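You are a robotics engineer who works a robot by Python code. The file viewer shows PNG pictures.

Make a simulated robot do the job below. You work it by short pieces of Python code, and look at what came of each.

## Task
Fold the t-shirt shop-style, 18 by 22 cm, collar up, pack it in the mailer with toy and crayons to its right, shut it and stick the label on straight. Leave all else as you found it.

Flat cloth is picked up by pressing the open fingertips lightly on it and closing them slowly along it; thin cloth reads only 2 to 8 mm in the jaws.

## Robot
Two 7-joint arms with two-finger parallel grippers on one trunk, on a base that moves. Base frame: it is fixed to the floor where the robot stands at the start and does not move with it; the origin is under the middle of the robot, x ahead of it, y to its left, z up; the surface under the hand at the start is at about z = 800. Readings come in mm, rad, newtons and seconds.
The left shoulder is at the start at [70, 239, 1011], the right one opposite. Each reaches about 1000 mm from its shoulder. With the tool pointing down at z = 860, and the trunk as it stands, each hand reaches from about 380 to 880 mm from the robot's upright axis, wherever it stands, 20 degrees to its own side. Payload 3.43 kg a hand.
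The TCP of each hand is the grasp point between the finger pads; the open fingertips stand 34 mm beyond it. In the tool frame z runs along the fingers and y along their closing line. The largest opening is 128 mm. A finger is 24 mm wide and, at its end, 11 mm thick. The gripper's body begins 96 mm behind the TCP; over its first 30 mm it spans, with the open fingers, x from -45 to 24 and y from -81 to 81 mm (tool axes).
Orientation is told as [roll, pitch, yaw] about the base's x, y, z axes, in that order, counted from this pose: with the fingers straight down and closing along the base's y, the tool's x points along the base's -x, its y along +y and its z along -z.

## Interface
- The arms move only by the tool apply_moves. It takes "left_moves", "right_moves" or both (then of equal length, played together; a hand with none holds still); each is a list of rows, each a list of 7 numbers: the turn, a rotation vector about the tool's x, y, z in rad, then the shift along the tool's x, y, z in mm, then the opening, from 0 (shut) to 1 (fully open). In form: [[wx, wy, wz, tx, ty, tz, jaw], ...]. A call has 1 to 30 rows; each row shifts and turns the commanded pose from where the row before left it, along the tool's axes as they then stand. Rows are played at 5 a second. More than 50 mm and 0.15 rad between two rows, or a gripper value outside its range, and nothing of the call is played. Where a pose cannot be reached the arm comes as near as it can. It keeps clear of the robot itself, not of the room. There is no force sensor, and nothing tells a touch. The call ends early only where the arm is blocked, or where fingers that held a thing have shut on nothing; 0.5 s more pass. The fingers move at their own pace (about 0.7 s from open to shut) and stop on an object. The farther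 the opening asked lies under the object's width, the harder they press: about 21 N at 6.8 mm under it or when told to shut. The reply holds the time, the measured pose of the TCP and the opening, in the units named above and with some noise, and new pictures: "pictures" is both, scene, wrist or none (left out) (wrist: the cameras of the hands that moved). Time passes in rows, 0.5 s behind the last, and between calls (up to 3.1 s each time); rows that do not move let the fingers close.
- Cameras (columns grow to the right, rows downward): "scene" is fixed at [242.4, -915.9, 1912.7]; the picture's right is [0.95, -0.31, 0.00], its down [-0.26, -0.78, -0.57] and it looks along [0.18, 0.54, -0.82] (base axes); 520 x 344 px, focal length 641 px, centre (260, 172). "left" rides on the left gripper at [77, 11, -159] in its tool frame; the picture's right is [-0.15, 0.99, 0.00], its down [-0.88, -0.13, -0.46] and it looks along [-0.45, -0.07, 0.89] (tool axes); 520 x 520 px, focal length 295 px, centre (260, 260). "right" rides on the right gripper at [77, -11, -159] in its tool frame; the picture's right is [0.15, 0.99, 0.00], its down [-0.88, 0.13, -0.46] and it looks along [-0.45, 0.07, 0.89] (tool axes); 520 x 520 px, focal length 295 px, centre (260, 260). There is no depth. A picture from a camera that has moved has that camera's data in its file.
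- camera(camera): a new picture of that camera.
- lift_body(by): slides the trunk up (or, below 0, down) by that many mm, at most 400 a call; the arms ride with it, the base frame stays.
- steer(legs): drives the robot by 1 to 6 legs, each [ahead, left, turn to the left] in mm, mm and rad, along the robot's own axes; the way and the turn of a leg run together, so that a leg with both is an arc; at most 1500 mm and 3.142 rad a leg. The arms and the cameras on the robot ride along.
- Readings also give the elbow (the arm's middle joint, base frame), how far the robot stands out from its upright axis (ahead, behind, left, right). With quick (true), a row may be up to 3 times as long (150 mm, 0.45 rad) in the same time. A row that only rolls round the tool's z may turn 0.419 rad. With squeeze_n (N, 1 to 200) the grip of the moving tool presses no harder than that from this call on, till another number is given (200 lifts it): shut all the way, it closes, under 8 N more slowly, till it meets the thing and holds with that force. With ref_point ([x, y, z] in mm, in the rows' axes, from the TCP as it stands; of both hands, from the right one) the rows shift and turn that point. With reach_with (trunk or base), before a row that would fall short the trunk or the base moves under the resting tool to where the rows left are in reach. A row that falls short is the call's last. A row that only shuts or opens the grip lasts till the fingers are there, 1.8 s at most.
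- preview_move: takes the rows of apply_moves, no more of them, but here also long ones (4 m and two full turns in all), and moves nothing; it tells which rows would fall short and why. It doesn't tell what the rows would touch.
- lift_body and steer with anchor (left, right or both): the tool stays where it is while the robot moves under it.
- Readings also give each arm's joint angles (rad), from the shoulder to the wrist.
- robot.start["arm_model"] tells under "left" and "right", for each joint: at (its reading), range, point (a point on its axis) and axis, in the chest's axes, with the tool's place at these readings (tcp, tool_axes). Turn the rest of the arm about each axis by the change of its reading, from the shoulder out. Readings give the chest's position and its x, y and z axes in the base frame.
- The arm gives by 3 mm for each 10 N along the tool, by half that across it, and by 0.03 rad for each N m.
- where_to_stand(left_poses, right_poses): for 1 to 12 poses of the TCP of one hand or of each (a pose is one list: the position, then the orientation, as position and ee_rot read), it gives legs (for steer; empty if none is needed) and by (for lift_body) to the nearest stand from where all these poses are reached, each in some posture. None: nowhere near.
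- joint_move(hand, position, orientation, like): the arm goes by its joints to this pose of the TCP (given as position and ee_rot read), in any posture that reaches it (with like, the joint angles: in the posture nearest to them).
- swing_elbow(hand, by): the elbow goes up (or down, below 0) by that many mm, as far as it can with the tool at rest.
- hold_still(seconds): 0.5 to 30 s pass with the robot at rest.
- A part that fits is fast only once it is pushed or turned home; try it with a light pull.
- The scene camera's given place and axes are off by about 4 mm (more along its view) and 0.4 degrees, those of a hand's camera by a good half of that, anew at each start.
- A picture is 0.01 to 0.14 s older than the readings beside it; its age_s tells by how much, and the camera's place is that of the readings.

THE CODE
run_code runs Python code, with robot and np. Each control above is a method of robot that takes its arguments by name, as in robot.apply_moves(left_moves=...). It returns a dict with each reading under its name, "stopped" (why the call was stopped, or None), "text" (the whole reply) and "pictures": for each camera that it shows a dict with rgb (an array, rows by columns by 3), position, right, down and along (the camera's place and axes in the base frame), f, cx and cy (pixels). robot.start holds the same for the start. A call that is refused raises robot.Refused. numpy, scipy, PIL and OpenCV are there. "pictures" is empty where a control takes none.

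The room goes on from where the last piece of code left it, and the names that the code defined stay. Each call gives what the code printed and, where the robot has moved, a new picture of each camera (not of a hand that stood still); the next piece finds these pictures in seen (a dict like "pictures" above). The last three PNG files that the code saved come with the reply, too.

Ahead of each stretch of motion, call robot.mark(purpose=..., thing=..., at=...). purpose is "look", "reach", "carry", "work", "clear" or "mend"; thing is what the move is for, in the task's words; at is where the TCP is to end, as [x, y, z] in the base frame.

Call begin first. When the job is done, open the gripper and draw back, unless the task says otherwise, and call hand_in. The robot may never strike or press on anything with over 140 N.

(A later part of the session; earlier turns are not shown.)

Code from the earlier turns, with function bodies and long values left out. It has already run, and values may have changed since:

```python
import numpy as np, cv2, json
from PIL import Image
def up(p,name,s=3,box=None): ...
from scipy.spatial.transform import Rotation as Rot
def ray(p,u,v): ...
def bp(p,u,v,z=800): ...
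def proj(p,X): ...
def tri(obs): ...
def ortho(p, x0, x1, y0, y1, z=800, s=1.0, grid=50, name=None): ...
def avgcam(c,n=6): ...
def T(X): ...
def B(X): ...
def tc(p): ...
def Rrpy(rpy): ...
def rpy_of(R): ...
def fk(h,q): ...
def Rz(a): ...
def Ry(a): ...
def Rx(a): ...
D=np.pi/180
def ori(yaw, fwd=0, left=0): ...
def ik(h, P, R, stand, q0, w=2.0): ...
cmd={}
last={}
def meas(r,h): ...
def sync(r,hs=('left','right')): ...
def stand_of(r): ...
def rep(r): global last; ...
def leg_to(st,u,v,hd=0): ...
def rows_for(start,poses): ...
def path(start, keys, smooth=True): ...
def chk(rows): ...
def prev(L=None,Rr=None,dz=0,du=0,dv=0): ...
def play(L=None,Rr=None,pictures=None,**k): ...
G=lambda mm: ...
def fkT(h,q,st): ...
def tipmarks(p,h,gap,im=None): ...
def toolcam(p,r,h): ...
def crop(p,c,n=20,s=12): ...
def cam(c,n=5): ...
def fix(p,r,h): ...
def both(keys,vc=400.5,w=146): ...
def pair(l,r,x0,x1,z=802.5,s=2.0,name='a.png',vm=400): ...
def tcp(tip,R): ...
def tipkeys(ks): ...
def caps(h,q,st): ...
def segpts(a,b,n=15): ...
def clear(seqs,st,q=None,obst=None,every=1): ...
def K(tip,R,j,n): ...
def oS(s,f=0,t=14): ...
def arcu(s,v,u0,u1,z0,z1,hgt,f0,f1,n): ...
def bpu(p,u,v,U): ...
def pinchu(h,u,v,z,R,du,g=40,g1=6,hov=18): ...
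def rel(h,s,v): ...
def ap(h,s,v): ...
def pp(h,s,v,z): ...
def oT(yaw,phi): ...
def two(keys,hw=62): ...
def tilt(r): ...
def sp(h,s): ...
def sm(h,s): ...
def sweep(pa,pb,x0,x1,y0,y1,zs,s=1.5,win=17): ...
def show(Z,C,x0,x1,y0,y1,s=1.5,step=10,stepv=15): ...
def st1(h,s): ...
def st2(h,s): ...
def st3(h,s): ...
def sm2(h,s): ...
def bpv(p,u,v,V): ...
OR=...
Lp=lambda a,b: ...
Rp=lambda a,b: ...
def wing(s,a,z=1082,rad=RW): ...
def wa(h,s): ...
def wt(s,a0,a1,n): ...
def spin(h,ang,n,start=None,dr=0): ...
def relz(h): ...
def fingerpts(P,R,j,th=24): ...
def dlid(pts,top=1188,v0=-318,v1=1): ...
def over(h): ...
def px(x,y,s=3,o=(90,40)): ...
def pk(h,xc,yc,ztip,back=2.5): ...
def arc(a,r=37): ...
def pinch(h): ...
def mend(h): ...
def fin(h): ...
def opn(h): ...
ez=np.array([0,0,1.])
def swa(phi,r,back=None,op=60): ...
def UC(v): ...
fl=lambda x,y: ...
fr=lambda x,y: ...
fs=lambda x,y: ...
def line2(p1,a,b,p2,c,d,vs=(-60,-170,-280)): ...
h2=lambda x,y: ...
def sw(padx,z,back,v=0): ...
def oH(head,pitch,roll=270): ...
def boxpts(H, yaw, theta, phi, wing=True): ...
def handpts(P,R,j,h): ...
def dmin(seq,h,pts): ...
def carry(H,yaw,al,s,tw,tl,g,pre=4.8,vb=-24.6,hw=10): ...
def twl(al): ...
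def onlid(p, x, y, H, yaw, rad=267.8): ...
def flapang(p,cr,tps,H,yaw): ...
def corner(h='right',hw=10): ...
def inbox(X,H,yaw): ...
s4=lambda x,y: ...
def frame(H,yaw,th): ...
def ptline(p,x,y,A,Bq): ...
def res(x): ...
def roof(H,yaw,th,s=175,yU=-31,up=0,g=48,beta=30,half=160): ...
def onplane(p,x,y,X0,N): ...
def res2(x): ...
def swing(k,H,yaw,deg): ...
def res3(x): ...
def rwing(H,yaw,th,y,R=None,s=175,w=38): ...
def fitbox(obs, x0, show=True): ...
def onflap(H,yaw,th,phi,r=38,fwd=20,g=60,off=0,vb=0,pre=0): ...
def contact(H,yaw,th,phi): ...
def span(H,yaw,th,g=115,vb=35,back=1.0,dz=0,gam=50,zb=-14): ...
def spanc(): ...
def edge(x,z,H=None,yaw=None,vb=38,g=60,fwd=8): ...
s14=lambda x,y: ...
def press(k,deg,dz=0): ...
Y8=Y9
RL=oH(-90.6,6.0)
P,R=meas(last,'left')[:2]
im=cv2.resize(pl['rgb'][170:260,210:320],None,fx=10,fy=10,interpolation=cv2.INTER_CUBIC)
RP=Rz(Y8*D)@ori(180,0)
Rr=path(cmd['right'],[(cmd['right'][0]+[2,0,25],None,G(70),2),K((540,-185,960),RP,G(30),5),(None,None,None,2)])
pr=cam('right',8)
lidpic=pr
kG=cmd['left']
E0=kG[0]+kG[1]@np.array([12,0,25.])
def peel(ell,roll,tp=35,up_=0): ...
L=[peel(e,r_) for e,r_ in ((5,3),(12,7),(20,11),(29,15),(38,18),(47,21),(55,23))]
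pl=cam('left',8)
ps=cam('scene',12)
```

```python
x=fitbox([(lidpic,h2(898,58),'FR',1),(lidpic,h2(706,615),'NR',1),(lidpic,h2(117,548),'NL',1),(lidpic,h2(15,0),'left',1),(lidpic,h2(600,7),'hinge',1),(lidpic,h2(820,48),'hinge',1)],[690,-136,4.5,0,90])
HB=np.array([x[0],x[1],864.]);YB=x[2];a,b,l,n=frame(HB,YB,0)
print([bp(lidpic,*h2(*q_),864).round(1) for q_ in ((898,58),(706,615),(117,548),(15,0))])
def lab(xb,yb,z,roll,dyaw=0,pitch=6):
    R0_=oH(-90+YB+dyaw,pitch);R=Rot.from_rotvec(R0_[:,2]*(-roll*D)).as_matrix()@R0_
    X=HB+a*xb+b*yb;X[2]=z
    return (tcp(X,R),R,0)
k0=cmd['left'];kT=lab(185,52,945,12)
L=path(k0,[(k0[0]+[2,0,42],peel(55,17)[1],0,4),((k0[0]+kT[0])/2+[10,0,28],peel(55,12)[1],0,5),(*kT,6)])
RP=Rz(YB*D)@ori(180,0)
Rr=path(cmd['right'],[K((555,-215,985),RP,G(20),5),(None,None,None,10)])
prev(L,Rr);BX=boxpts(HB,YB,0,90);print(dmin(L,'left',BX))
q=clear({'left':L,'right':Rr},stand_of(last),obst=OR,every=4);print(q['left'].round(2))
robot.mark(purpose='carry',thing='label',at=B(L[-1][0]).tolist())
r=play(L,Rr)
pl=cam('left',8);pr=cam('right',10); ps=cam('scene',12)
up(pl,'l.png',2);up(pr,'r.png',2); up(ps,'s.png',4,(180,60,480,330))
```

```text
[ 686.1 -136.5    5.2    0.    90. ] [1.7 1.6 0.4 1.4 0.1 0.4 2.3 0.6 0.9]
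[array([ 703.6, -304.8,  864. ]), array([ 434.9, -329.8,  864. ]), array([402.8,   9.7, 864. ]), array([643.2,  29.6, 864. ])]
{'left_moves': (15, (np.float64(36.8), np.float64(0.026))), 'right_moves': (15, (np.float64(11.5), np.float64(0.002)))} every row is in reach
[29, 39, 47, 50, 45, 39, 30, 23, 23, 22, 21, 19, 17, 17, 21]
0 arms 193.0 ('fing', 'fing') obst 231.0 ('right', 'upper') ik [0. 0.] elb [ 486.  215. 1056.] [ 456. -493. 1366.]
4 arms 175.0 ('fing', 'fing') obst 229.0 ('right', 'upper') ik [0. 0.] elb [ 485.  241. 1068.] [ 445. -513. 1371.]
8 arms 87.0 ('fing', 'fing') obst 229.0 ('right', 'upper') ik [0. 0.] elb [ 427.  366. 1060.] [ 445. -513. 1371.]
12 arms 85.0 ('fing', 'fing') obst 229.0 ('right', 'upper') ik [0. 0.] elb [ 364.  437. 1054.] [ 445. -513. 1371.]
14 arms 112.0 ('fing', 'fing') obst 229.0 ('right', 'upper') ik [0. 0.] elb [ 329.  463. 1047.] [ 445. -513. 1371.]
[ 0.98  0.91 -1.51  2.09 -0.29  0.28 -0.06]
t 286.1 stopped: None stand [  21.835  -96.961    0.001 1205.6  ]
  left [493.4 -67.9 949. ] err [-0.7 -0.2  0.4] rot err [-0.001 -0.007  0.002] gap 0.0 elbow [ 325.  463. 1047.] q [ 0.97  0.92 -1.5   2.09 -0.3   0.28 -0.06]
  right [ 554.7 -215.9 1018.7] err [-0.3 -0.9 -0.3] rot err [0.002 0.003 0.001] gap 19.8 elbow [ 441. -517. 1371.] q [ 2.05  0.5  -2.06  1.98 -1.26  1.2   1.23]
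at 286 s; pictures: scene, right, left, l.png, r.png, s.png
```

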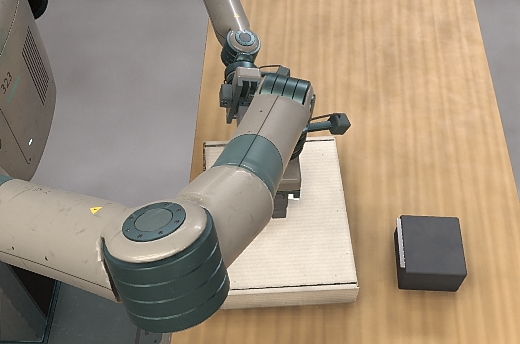

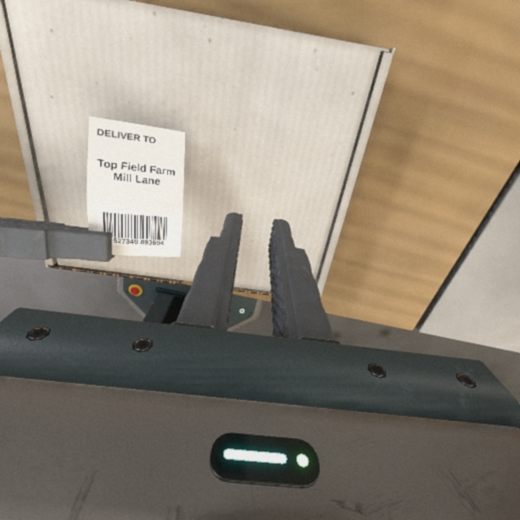

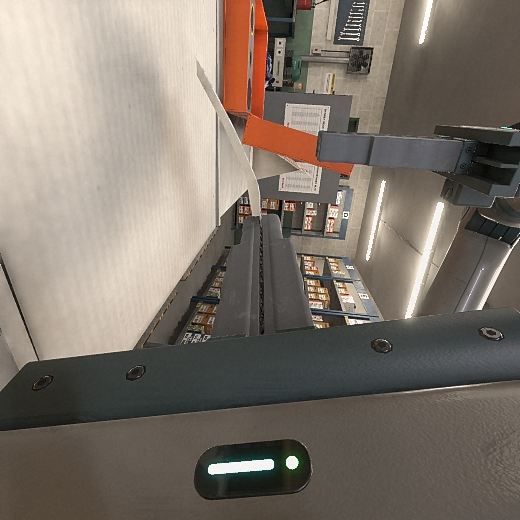

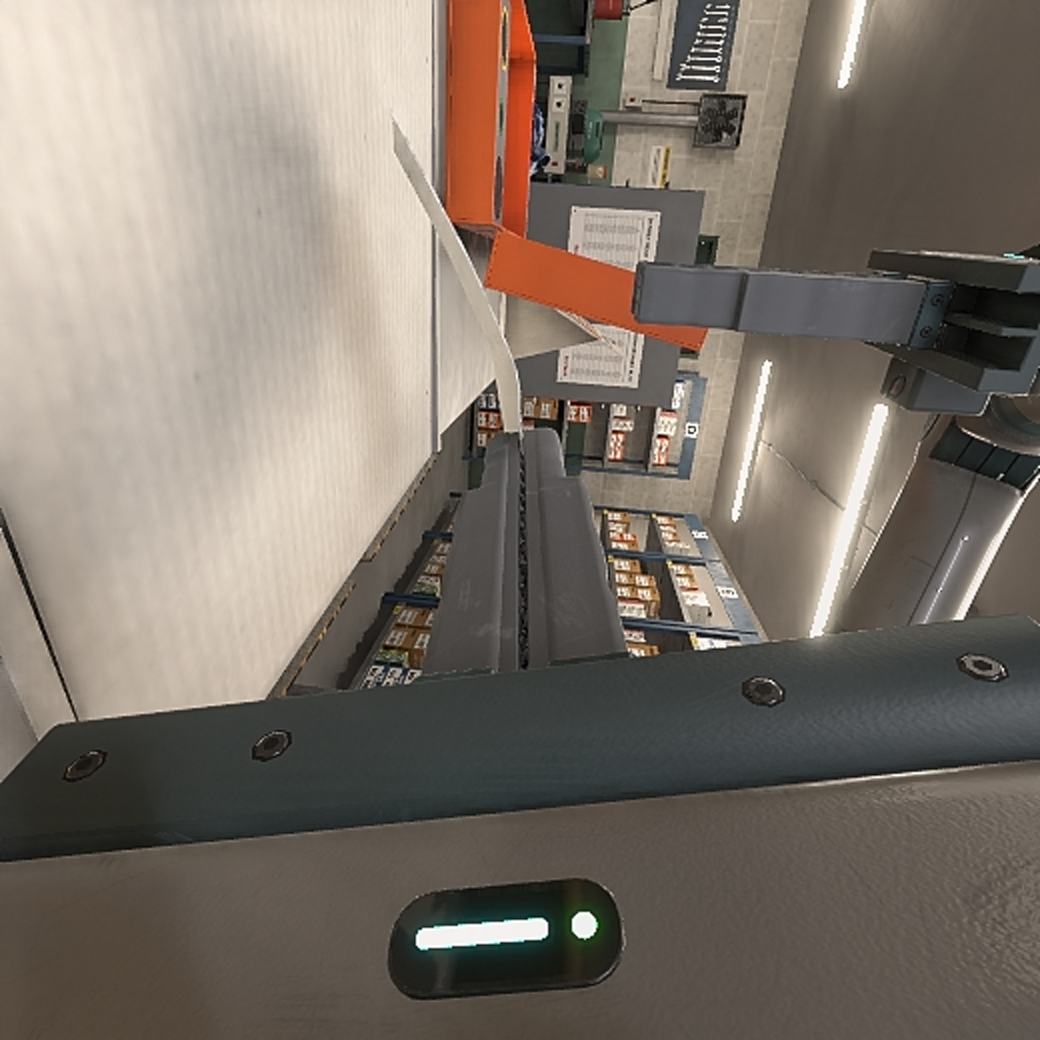

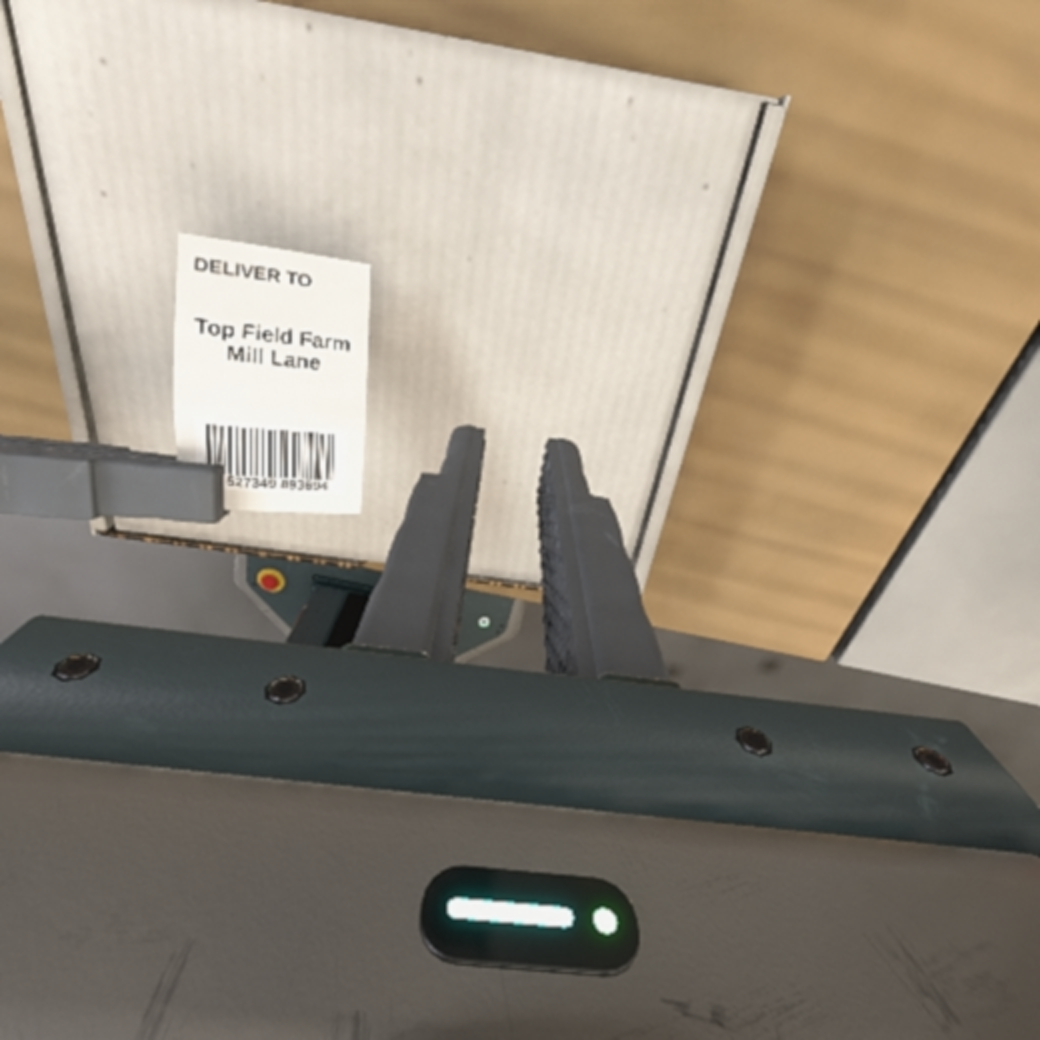

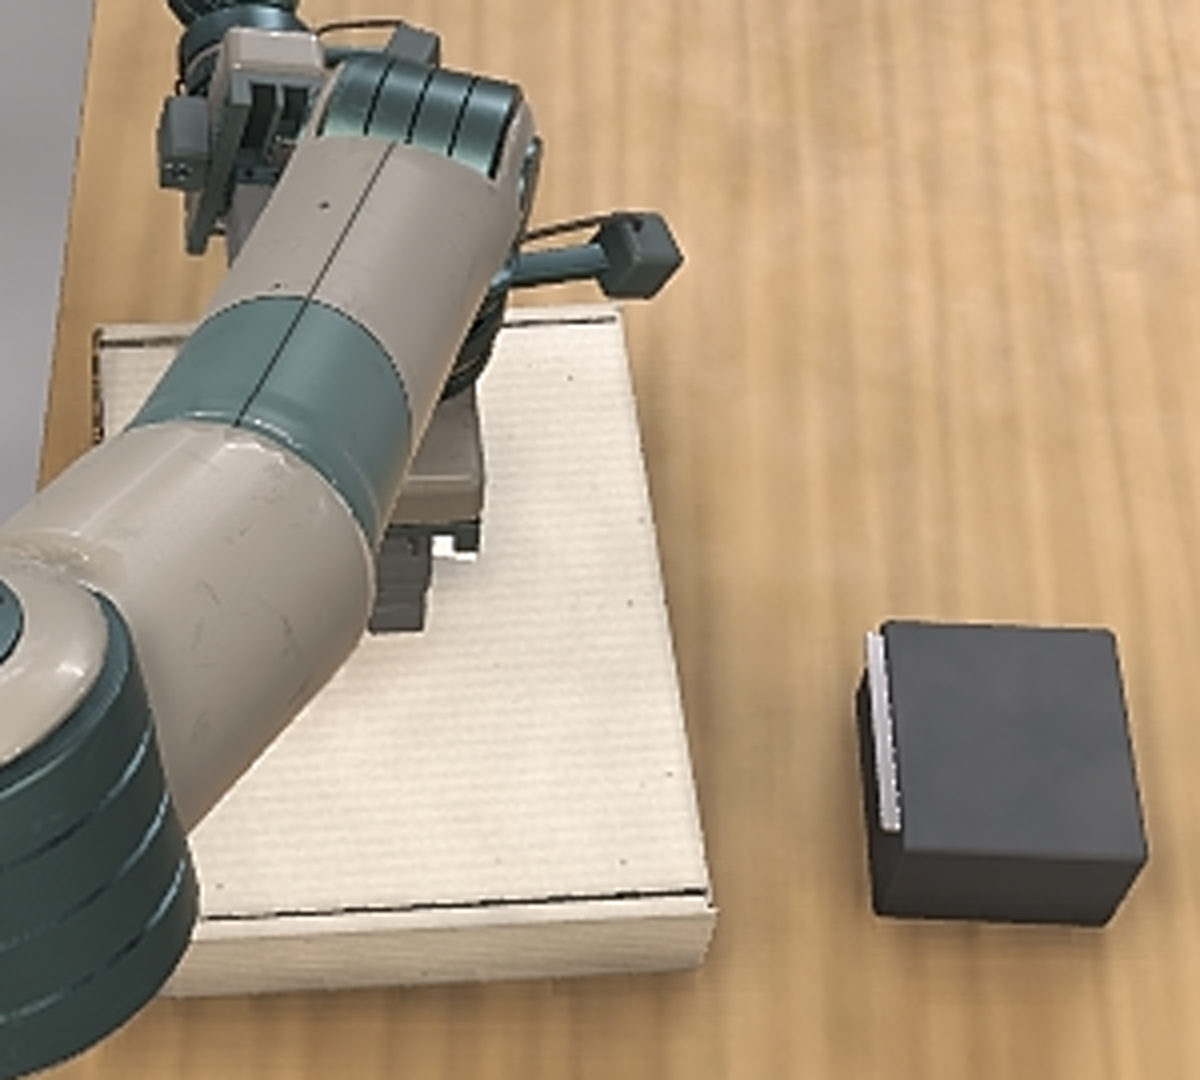

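```python
x=fitbox([(pr,h2(791,96),'FR',1),(pr,h2(93,534),'NL',1),(pr,h2(0,100),'left',1),(pr,h2(648,570),'right',1),(pr,h2(270,1),'hinge',1),(pr,h2(740,91),'hinge',1),(pr,h2(510,590),'front',1)],[686,-136,5,0,90])
HB2=np.array([x[0],x[1],864.]);YB2=x[2]
FLc,e1=tri([(pr,*h2(179,233)),(pl,*h2(391,112))]);FRc,e2=tri([(pr,*h2(371,265)),(pl,*h2(394,152))])
print(inbox(FLc,HB2,YB2).round(1),e1,inbox(FRc,HB2,YB2).round(1),e2,np.linalg.norm(FLc-FRc).round(1))
P,R=meas(last,'left')[:2];tip=P+34*R[:,2];print('tip',inbox(tip,HB2,YB2).round(1))
for z in (930,935,940): print('near-right',inbox(bp(pr,*h2(360,514),z),HB2,YB2).round(1))
print('left edge at finger',inbox(onplane(pr,*h2(177,460),tip,R[:,1]),HB2,YB2).round(1),'near edge at finger',inbox(onplane(pr,*h2(230,509),tip,R[:,1]),HB2,YB2).round(1))
up(pl,'l.png',7,(170,40,290,230))
```

```text
[ 686.  -135.4    5.1    0.    90. ] [-0.   1.3 -1.3  0.6  0.4 -1.6 -0.   0.9  1.1]
[88.3 76.2 44.9] [array([0.1, 0.6]), array([-0.1, -1.1])] [90.8  2.8 23.8] [array([-0. ,  0.4]), array([-0.1, -0.5])] 76.5
tip [185.7  50.7  81.5]
near-right [195.  -5.  66.]
near-right [192.3  -6.1  71. ]
near-right [189.6  -7.3  76. ]
left edge at finger [172.8  68.6  80.7] near edge at finger [192.   47.4  82.5]
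at 286 s; pictures: l.png
```

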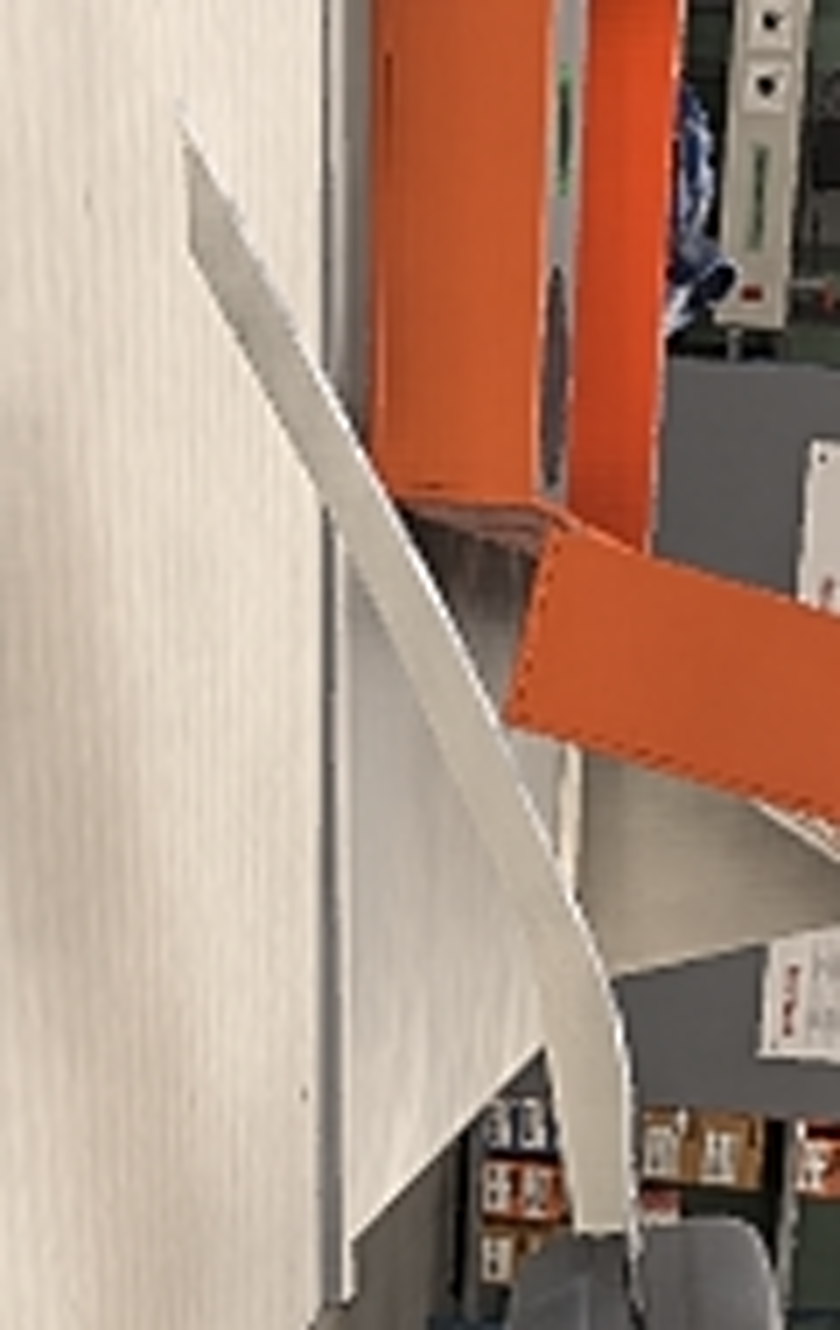

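```python
HB=HB2;YB=YB2;a,b,l,n=frame(HB,YB,0)
L=path(cmd['left'],[(*lab(171,49.5,926,12),3),(*lab(171,49.5,919,12),2),(*lab(176,54,905,12),2),(*lab(180,58.5,893,12),2),(*lab(181.5,60,884,12),2)])
Rr=path(cmd['right'],[K(HB+a*125+b*(-45)+ez*85,RP,G(20),11)])
prev(L,Rr);BX=boxpts(HB,YB,0,90);print(dmin(L,'left',BX),[int(handpts(*k,'left')[:,2].min()) for k in L])
print([round(float(((handpts(*k,'left')[48:]-HB)@b).min()),1) for k in L])
q=clear({'left':L,'right':Rr},stand_of(last),obst=OR,every=5);print(q['left'].round(2))
robot.mark(purpose='carry',thing='label',at=B(L[-1][0]).tolist())
r=play(L,Rr)
pl=cam('left',8);pr=cam('right',10)
up(pl,'l.png',2);up(pr,'r.png',2);ortho(pr,400,720,-340,50,z=863.5,s=2.5,name='o.png')
```

```text
{'left_moves': (11, (np.float64(10.3), np.float64(0.0))), 'right_moves': (11, (np.float64(4.0), np.float64(0.0)))} every row is in reach
[17, 16, 15, 15, 15, 16, 18, 15, 10, 6, 4] [867, 860, 855, 852, 848, 842, 834, 828, 822, 817, 813]
[170.2, 169.7, 169.5, 169.5, 169.5, 171.2, 174.0, 176.6, 178.5, 179.6, 180.0]
0 arms 110.0 ('fing', 'fing') obst 228.0 ('right', 'upper') ik [0. 0.] elb [ 330.  459. 1042.] [ 446. -511. 1368.]
5 arms 106.0 ('fing', 'fing') obst 224.0 ('right', 'upper') ik [0. 0.] elb [ 326.  454. 1026.] [ 455. -499. 1359.]
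10 arms 115.0 ('fing', 'fing') obst 220.0 ('right', 'upper') ik [0. 0.] elb [ 311.  455. 1009.] [ 464. -487. 1350.]
[ 0.83  0.88 -1.45  1.96 -0.3   0.38 -0.17]
t 288.8 stopped: None stand [  21.955  -96.705    0.001 1205.6  ]
  left [496.5 -59.1 887.7] err [-0.3 -0.9  0.1] rot err [-0.003 -0.008  0.003] gap 0.0 elbow [ 306.  453. 1008.] q [ 0.82  0.89 -1.44  1.97 -0.3   0.37 -0.17]
  right [ 566.  -192.7  982.9] err [ 0.4 -1.3 -0.1] rot err [-0.     0.003  0.001] gap 19.8 elbow [ 462. -491. 1349.] q [ 1.97  0.43 -2.07  1.93 -1.32  1.16  1.26]
at 289 s; pictures: scene, right, left, l.png, r.png, o.png
```

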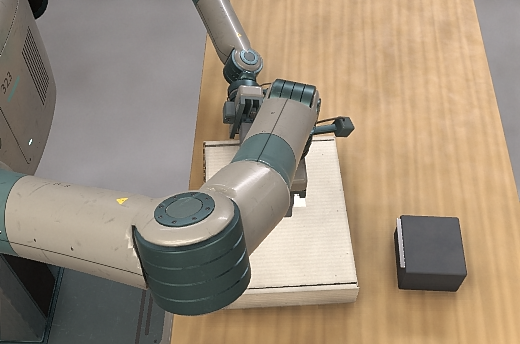

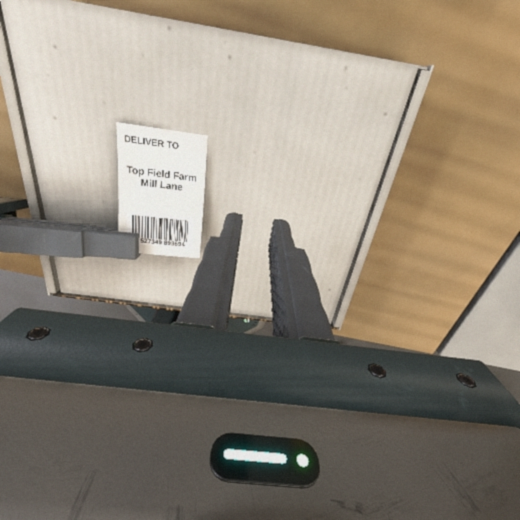

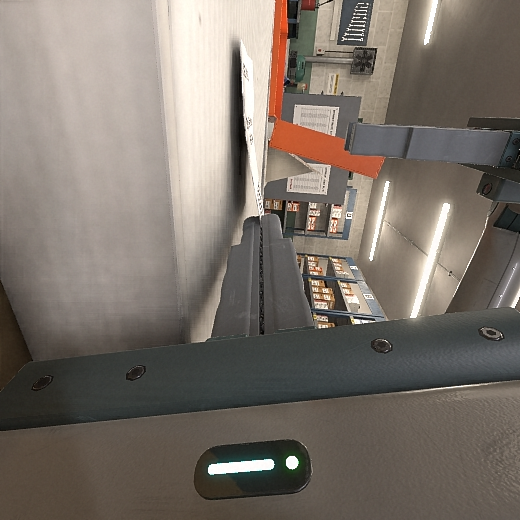

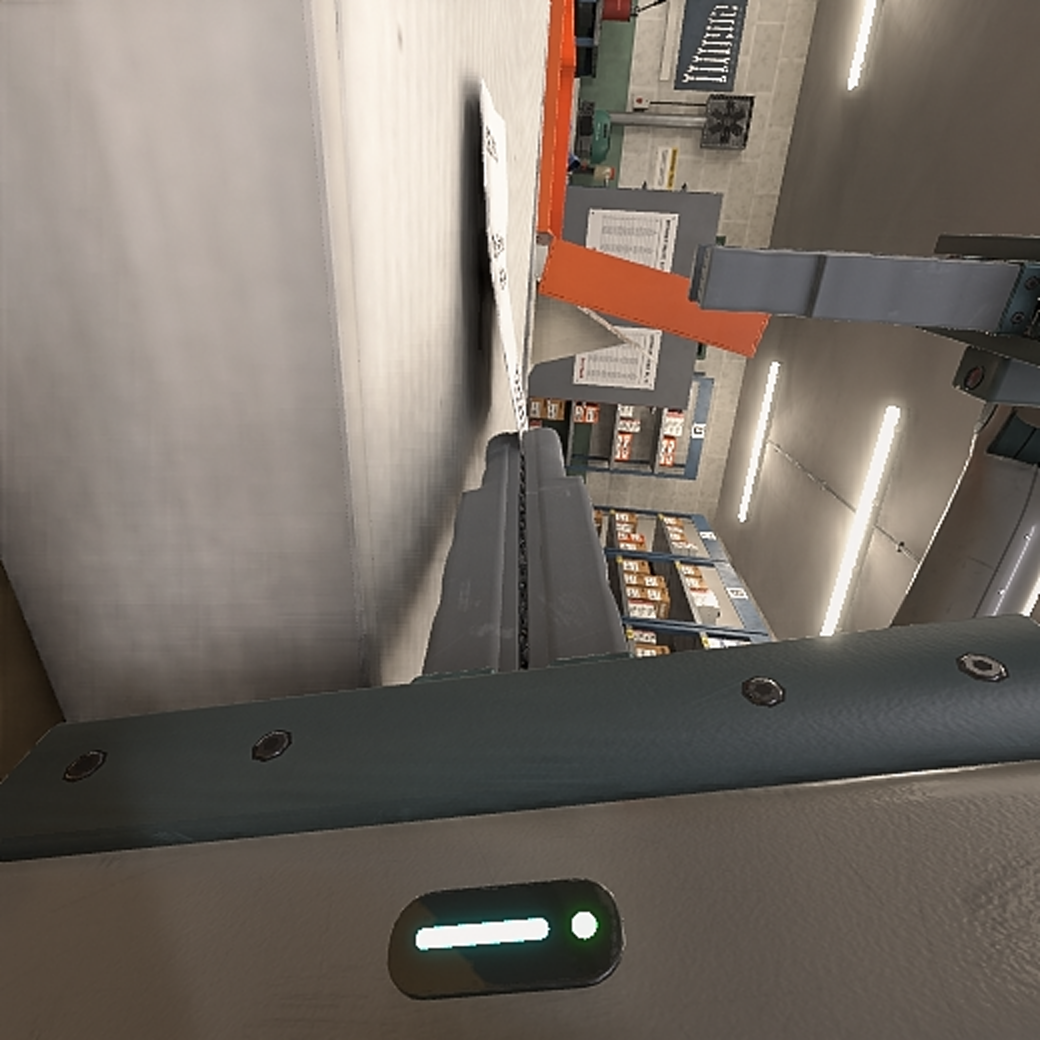

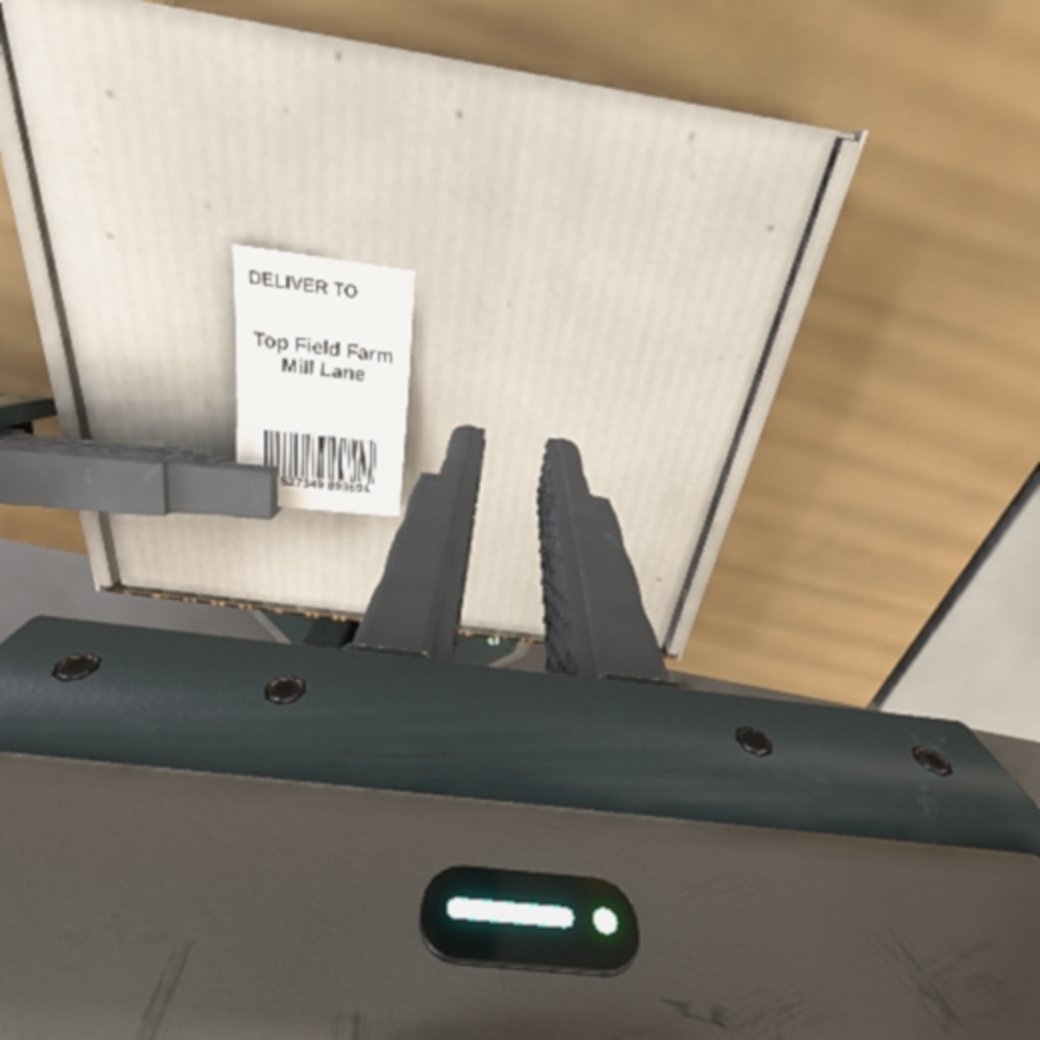

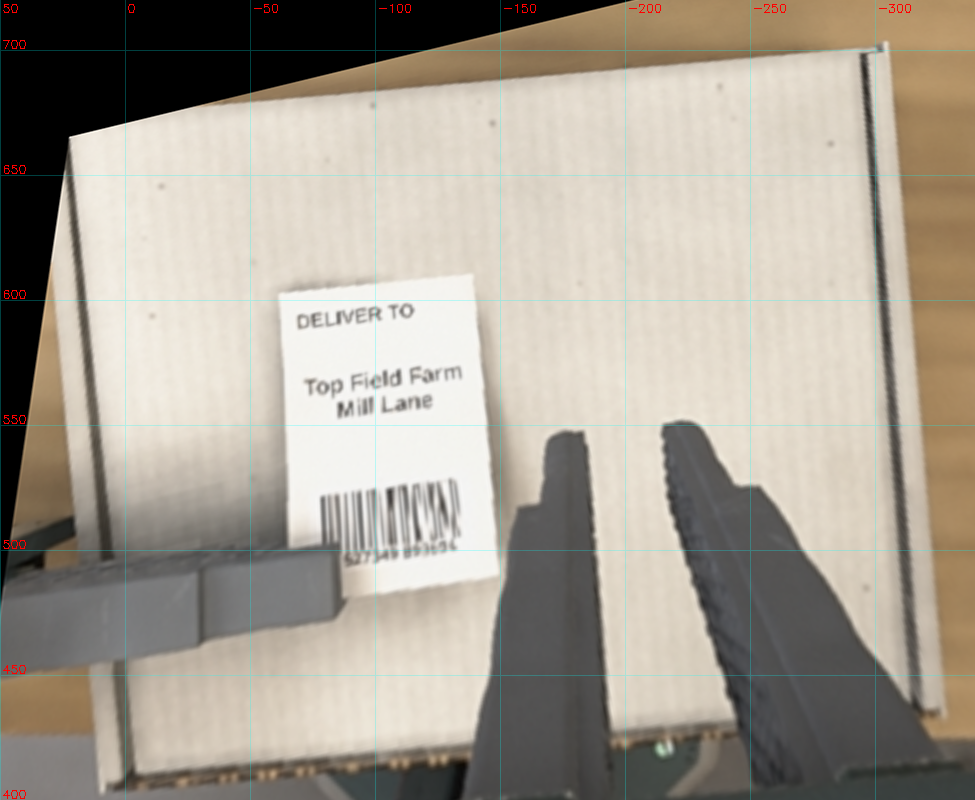

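```python
cs=[inbox(bp(pr,*h2(*q_),z),HB,YB).round(1) for q_,z in (((232,244),867),((416,270),865),((400,516),878))];print(cs)
YL=(cs[0][1]+cs[1][1])/2;XF=(cs[0][0]+cs[1][0])/2;print(XF,YL)
def rt(xb,yb,z,g): X=HB+a*xb+b*(yb+1.2);X[2]=z;return (tcp(X,RP),RP,G(g))
Rr=path(cmd['right'],[(*rt(XF+18,YL-10,895,18),4),(*rt(XF+14,YL,870,16),2),(*rt(XF+14,YL,862.3,16),2),(None,None,None,9)])
kL=cmd['left'];tz=kL[1][:,2]
L=[kL]*9+path(kL,[(kL[0]+ez*3,None,G(9),2),(kL[0]+ez*3-tz*12,None,G(9),2),(kL[0]+ez*6-tz*50,None,G(9),4)],smooth=False)
prev(L,Rr);q=clear({'left':L,'right':Rr},stand_of(last),obst=OR,every=4)
robot.mark(purpose='work',thing='label',at=B(Rr[-1][0]).tolist())
r=play(L,Rr)
pl=cam('left',8);pr=cam('right',8)
up(pl,'l.png',2);up(pr,'r.png',2)
```

```text
[array([76.1, 79.8,  3. ]), array([75. ,  2.6,  1. ]), array([188.7,   0.9,  14. ])]
75.55 41.199999999999996
{'left_moves': (17, (np.float64(9.6), np.float64(0.0))), 'right_moves': (17, (np.float64(32.3), np.float64(0.0)))} every row is in reach
0 arms 92.0 ('fing', 'fing') obst 225.0 ('right', 'upper') ik [0. 0.] elb [ 311.  455. 1008.] [ 478. -459. 1339.]
4 arms 56.0 ('fing', 'fing') obst 239.0 ('right', 'upper') ik [0. 0.] elb [ 311.  455. 1008.] [ 504. -396. 1299.]
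8 arms 55.0 ('fing', 'fing') obst 237.0 ('right', 'upper') ik [0. 0.] elb [ 311.  455. 1008.] [ 507. -390. 1287.]
12 arms 60.0 ('fing', 'fing') obst 237.0 ('right', 'upper') ik [0. 0.] elb [ 304.  463. 1014.] [ 507. -390. 1287.]
16 arms 82.0 ('fing', 'fing') obst 237.0 ('right', 'upper') ik [0. 0.] elb [ 283.  485. 1029.] [ 507. -390. 1287.]
t 292.8 stopped: None stand [  20.93   -96.225    0.001 1205.9  ]
  left [491.4  -8.9 899.3] err [-1.  -0.2  0.5] rot err [-0.003 -0.008  0.003] gap 8.3 elbow [ 277.  484. 1029.] q [ 0.8   1.   -1.39  1.98 -0.28  0.47 -0.18]
  right [ 593.  -102.5  898.9] err [-0.1 -1.3  2.6] rot err [-0.003 -0.003  0.001] gap 16.6 elbow [ 505. -392. 1291.] q [ 1.81  0.2  -2.09  1.7  -1.38  1.08  1.31]
at 293 s; pictures: scene, right, left, l.png, r.png
```

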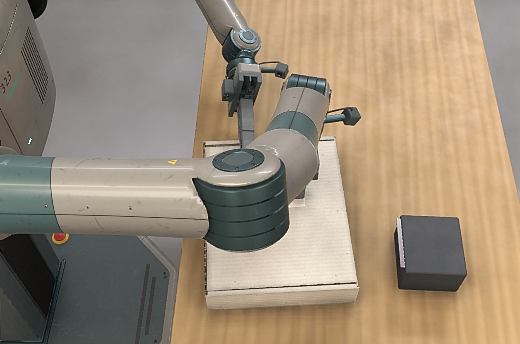

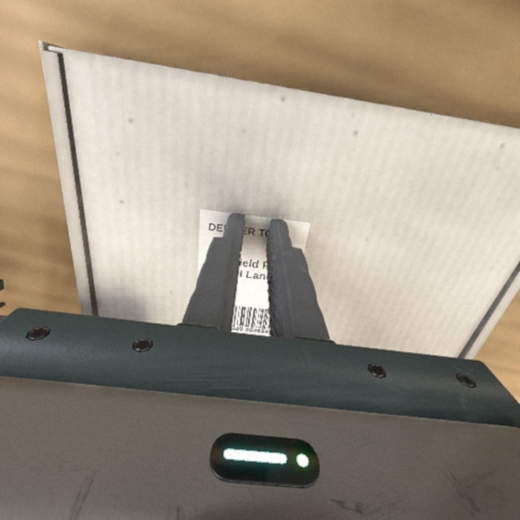

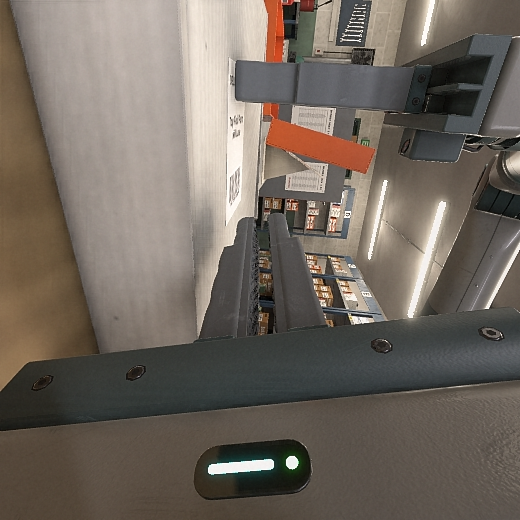

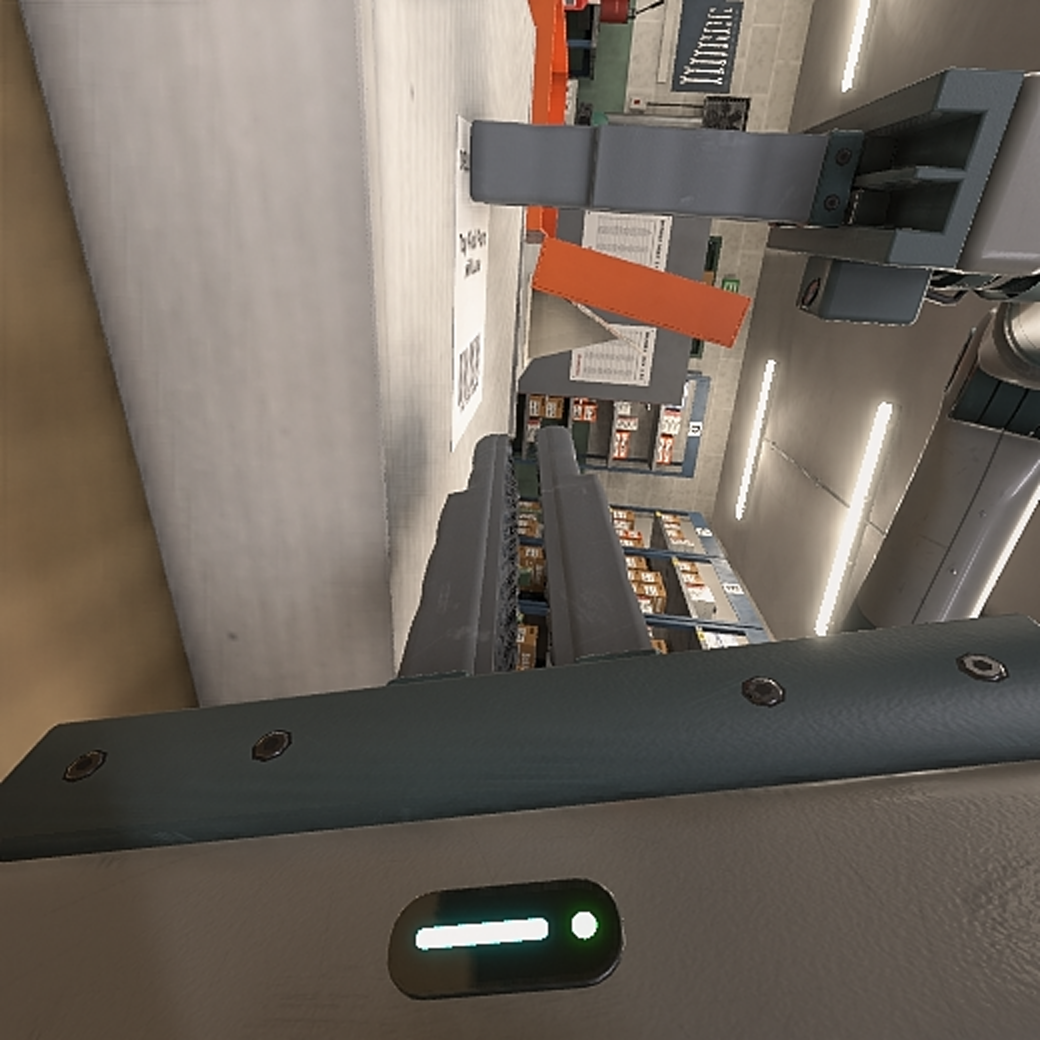

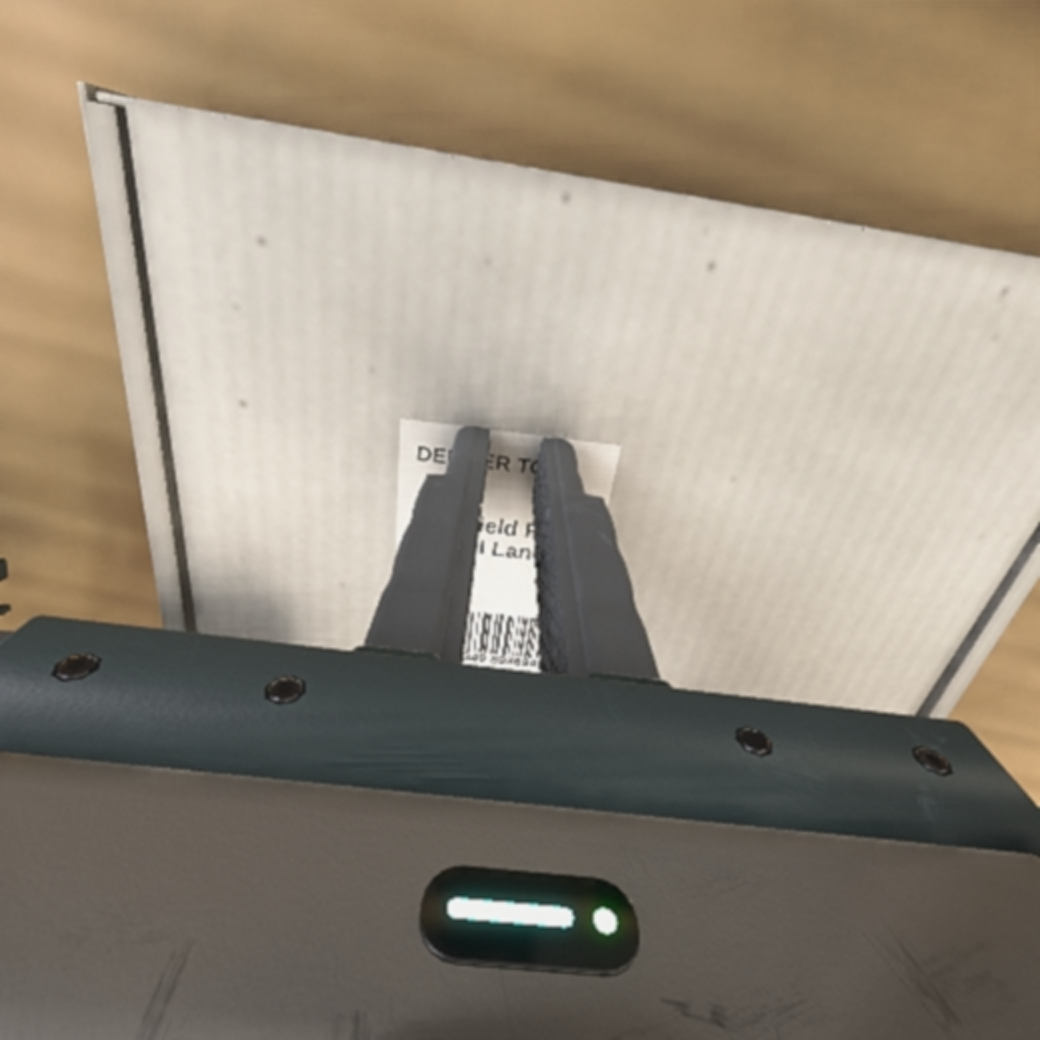

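```python
ps=cam('scene',5); pr=cam('right',5); pl=cam('left',5)
ortho(ps,380,760,-340,120,z=863,s=2.0,name='o_scene.png')
up(pr,'r.png',2); up(pl,'l.png',2)
a,b,l,n=frame(HB,YB,0)[:4] if False else (a,b,None,None)
print(a,b)
print(rt(89.5,YL,862.3,16))
```

```text
[-0.996 -0.09   0.   ] [-0.09   0.996  0.   ]
(array([ 593.093, -101.193,  896.3  ]), array([[ 0.996,  0.09 ,  0.   ],
       [ 0.09 , -0.996,  0.   ],
       [ 0.   ,  0.   , -1.   ]]), 0.125)
at 293 s; pictures: o_scene.png, r.png, l.png
```

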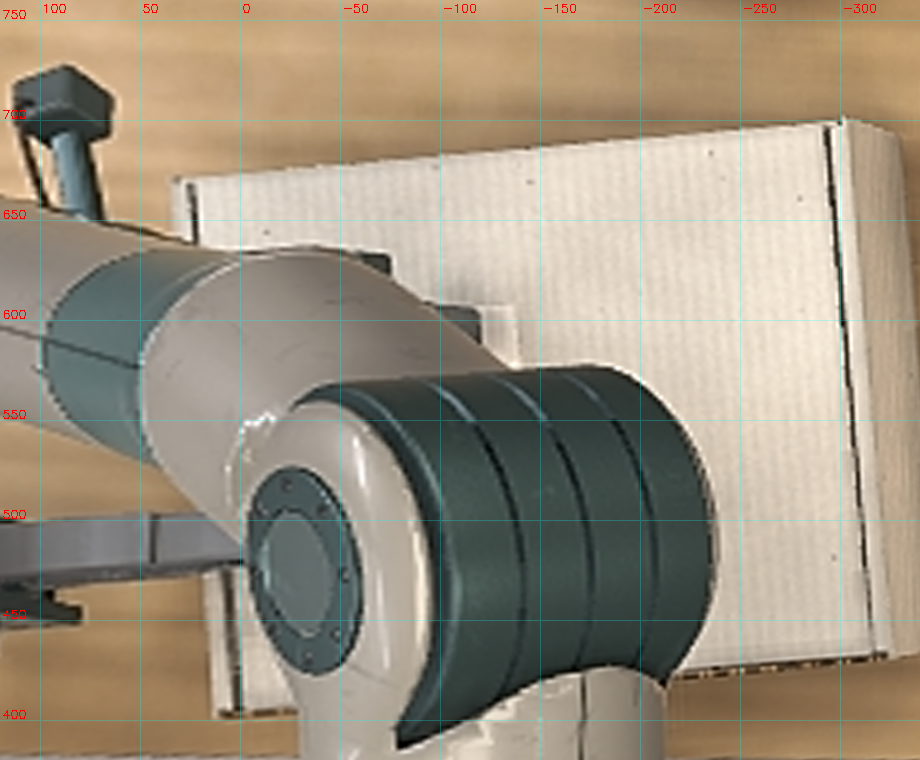

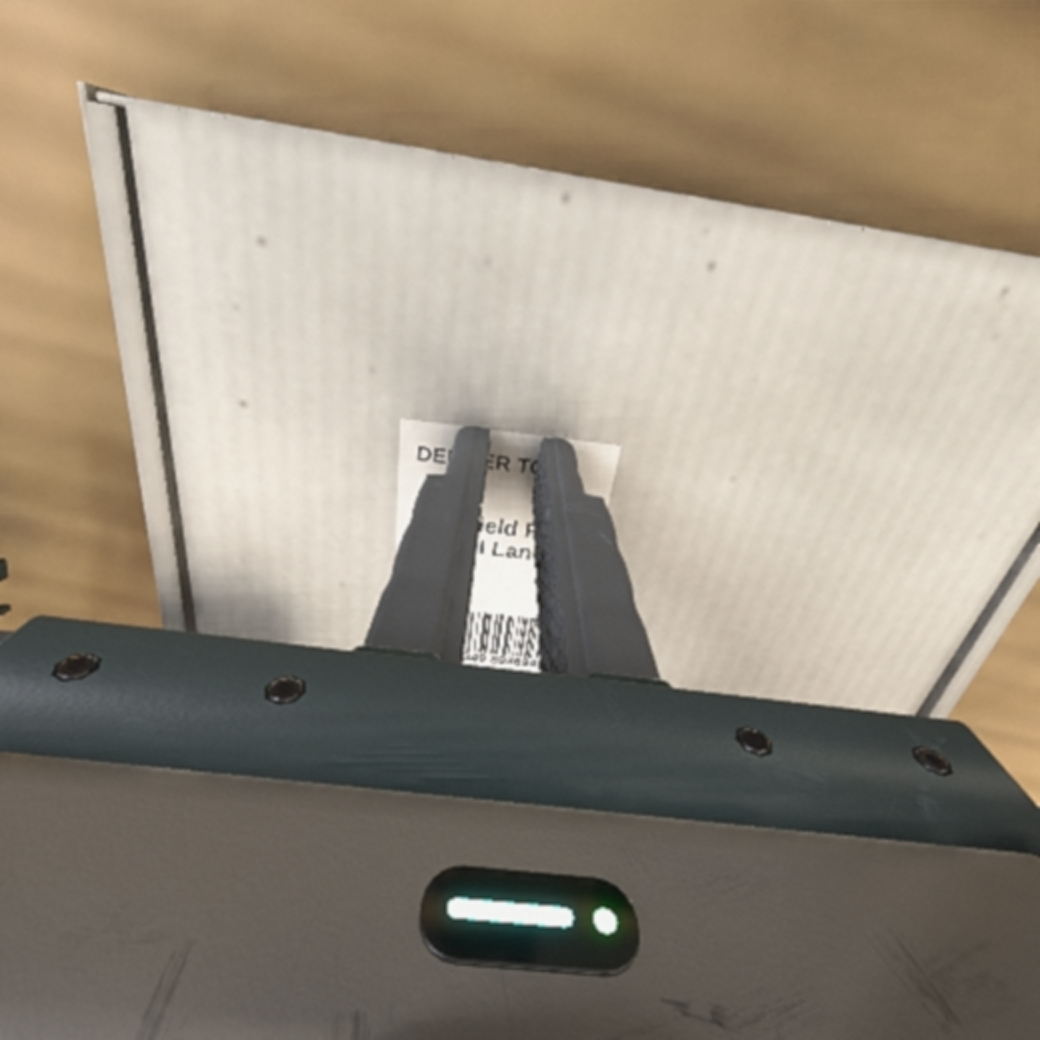

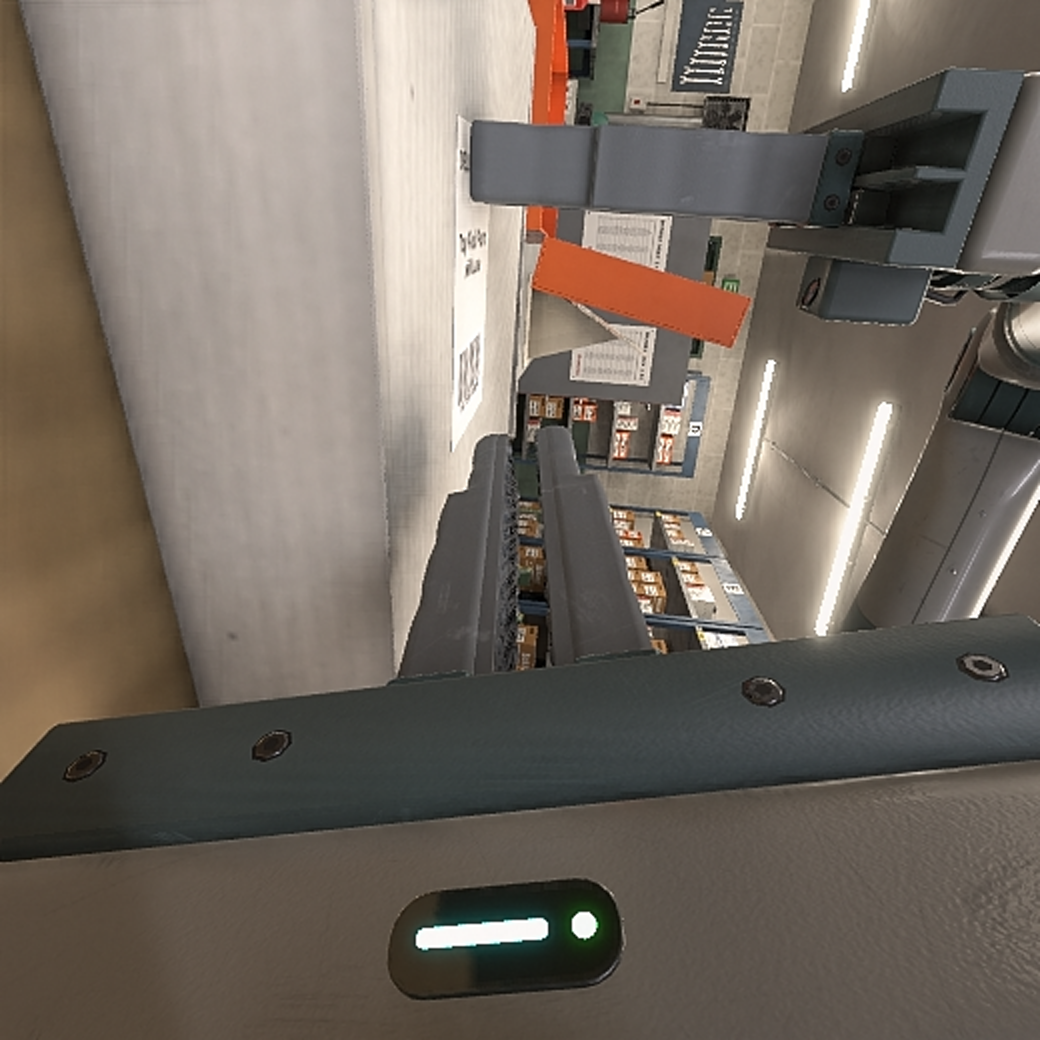

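```python
zp=lambda x: 862.0-0.0128*(x-90)
def dabs(start,x0,lst):
    seq=[];cur=start;xp=x0;gp=start[2]*128
    for x,g in lst:
        ks=[rt(xp,YL,zp(xp)+9,gp)+(1,), rt((xp+x)/2,YL,zp(x)+12,(g+gp)/2 if g!=gp else g)+(1,), rt(x,YL,zp(x)+10,g)+(1,)]
        if abs(g-gp)>5: ks.append(rt(x,YL,zp(x)+9,g)+(1,))
        ks+=[rt(x,YL,zp(x)+4,g)+(1,), rt(x,YL,zp(x),g)+(1,), rt(x,YL,zp(x),g)+(2,)]
        s=path(cur,ks,smooth=False);seq+=s;cur=s[-1];xp=x;gp=g
    return seq
R1=dabs(cmd['right'],89.5,[(112,16),(134,16),(156,16),(178,16)])
n=len(R1);print(n)
PL0,RL0,_=cmd['left']
L1=path(cmd['left'],[(PL0+[-4,60,25],None,G(8),4),(PL0+[-10,150,110],None,G(40),6),(PL0+[-14,200,170],None,1.0,5),(None,None,None,n-15)])
prev(L1,R1)
clear({'left':L1,'right':R1},stand_of(last),obst=OR,every=4)
print(dmin(L1,'left',boxpts(HB,YB,0,90)))
```

```text
28
{'left_moves': (28, (np.float64(22.3), np.float64(0.0))), 'right_moves': (28, (np.float64(11.6), np.float64(0.0)))} every row is in reach
0 arms 93.0 ('fing', 'fing') obst 239.0 ('right', 'upper') ik [0. 0.] elb [ 273.  493. 1035.] [ 505. -391. 1292.]
4 arms 96.0 ('fing', 'body') obst 237.0 ('right', 'upper') ik [0. 0.] elb [ 240.  524. 1073.] [ 505. -393. 1292.]
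8 arms 122.0 ('fing', 'body') obst 241.0 ('right', 'upper') ik [0. 0.] elb [ 202.  551. 1123.] [ 502. -397. 1303.]
12 arms 166.0 ('fing', 'body') obst 238.0 ('right', 'upper') ik [0. 0.] elb [ 168.  565. 1161.] [ 503. -396. 1298.]
16 arms 176.0 ('fing', 'body') obst 242.0 ('right', 'upper') ik [0. 0.] elb [ 160.  567. 1169.] [ 500. -400. 1309.]
20 arms 177.0 ('fing', 'body') obst 240.0 ('right', 'upper') ik [0. 0.] elb [ 160.  567. 1169.] [ 502. -398. 1302.]
24 arms 176.0 ('fing', 'body') obst 243.0 ('right', 'upper') ik [0. 0.] elb [ 160.  567. 1169.] [ 500. -399. 1309.]
27 arms 177.0 ('fing', 'body') obst 242.0 ('right', 'upper') ik [0. 0.] elb [ 160.  567. 1169.] [ 501. -398. 1306.]
[14, 20, 28, 39, 49, 66, 85, 105, 125, 142, 156, 171, 184, 193, 193, 193, 193, 193, 193, 193, 193, 193, 193, 193, 193, 193, 193, 193]
at 293 s; pictures: scene
```

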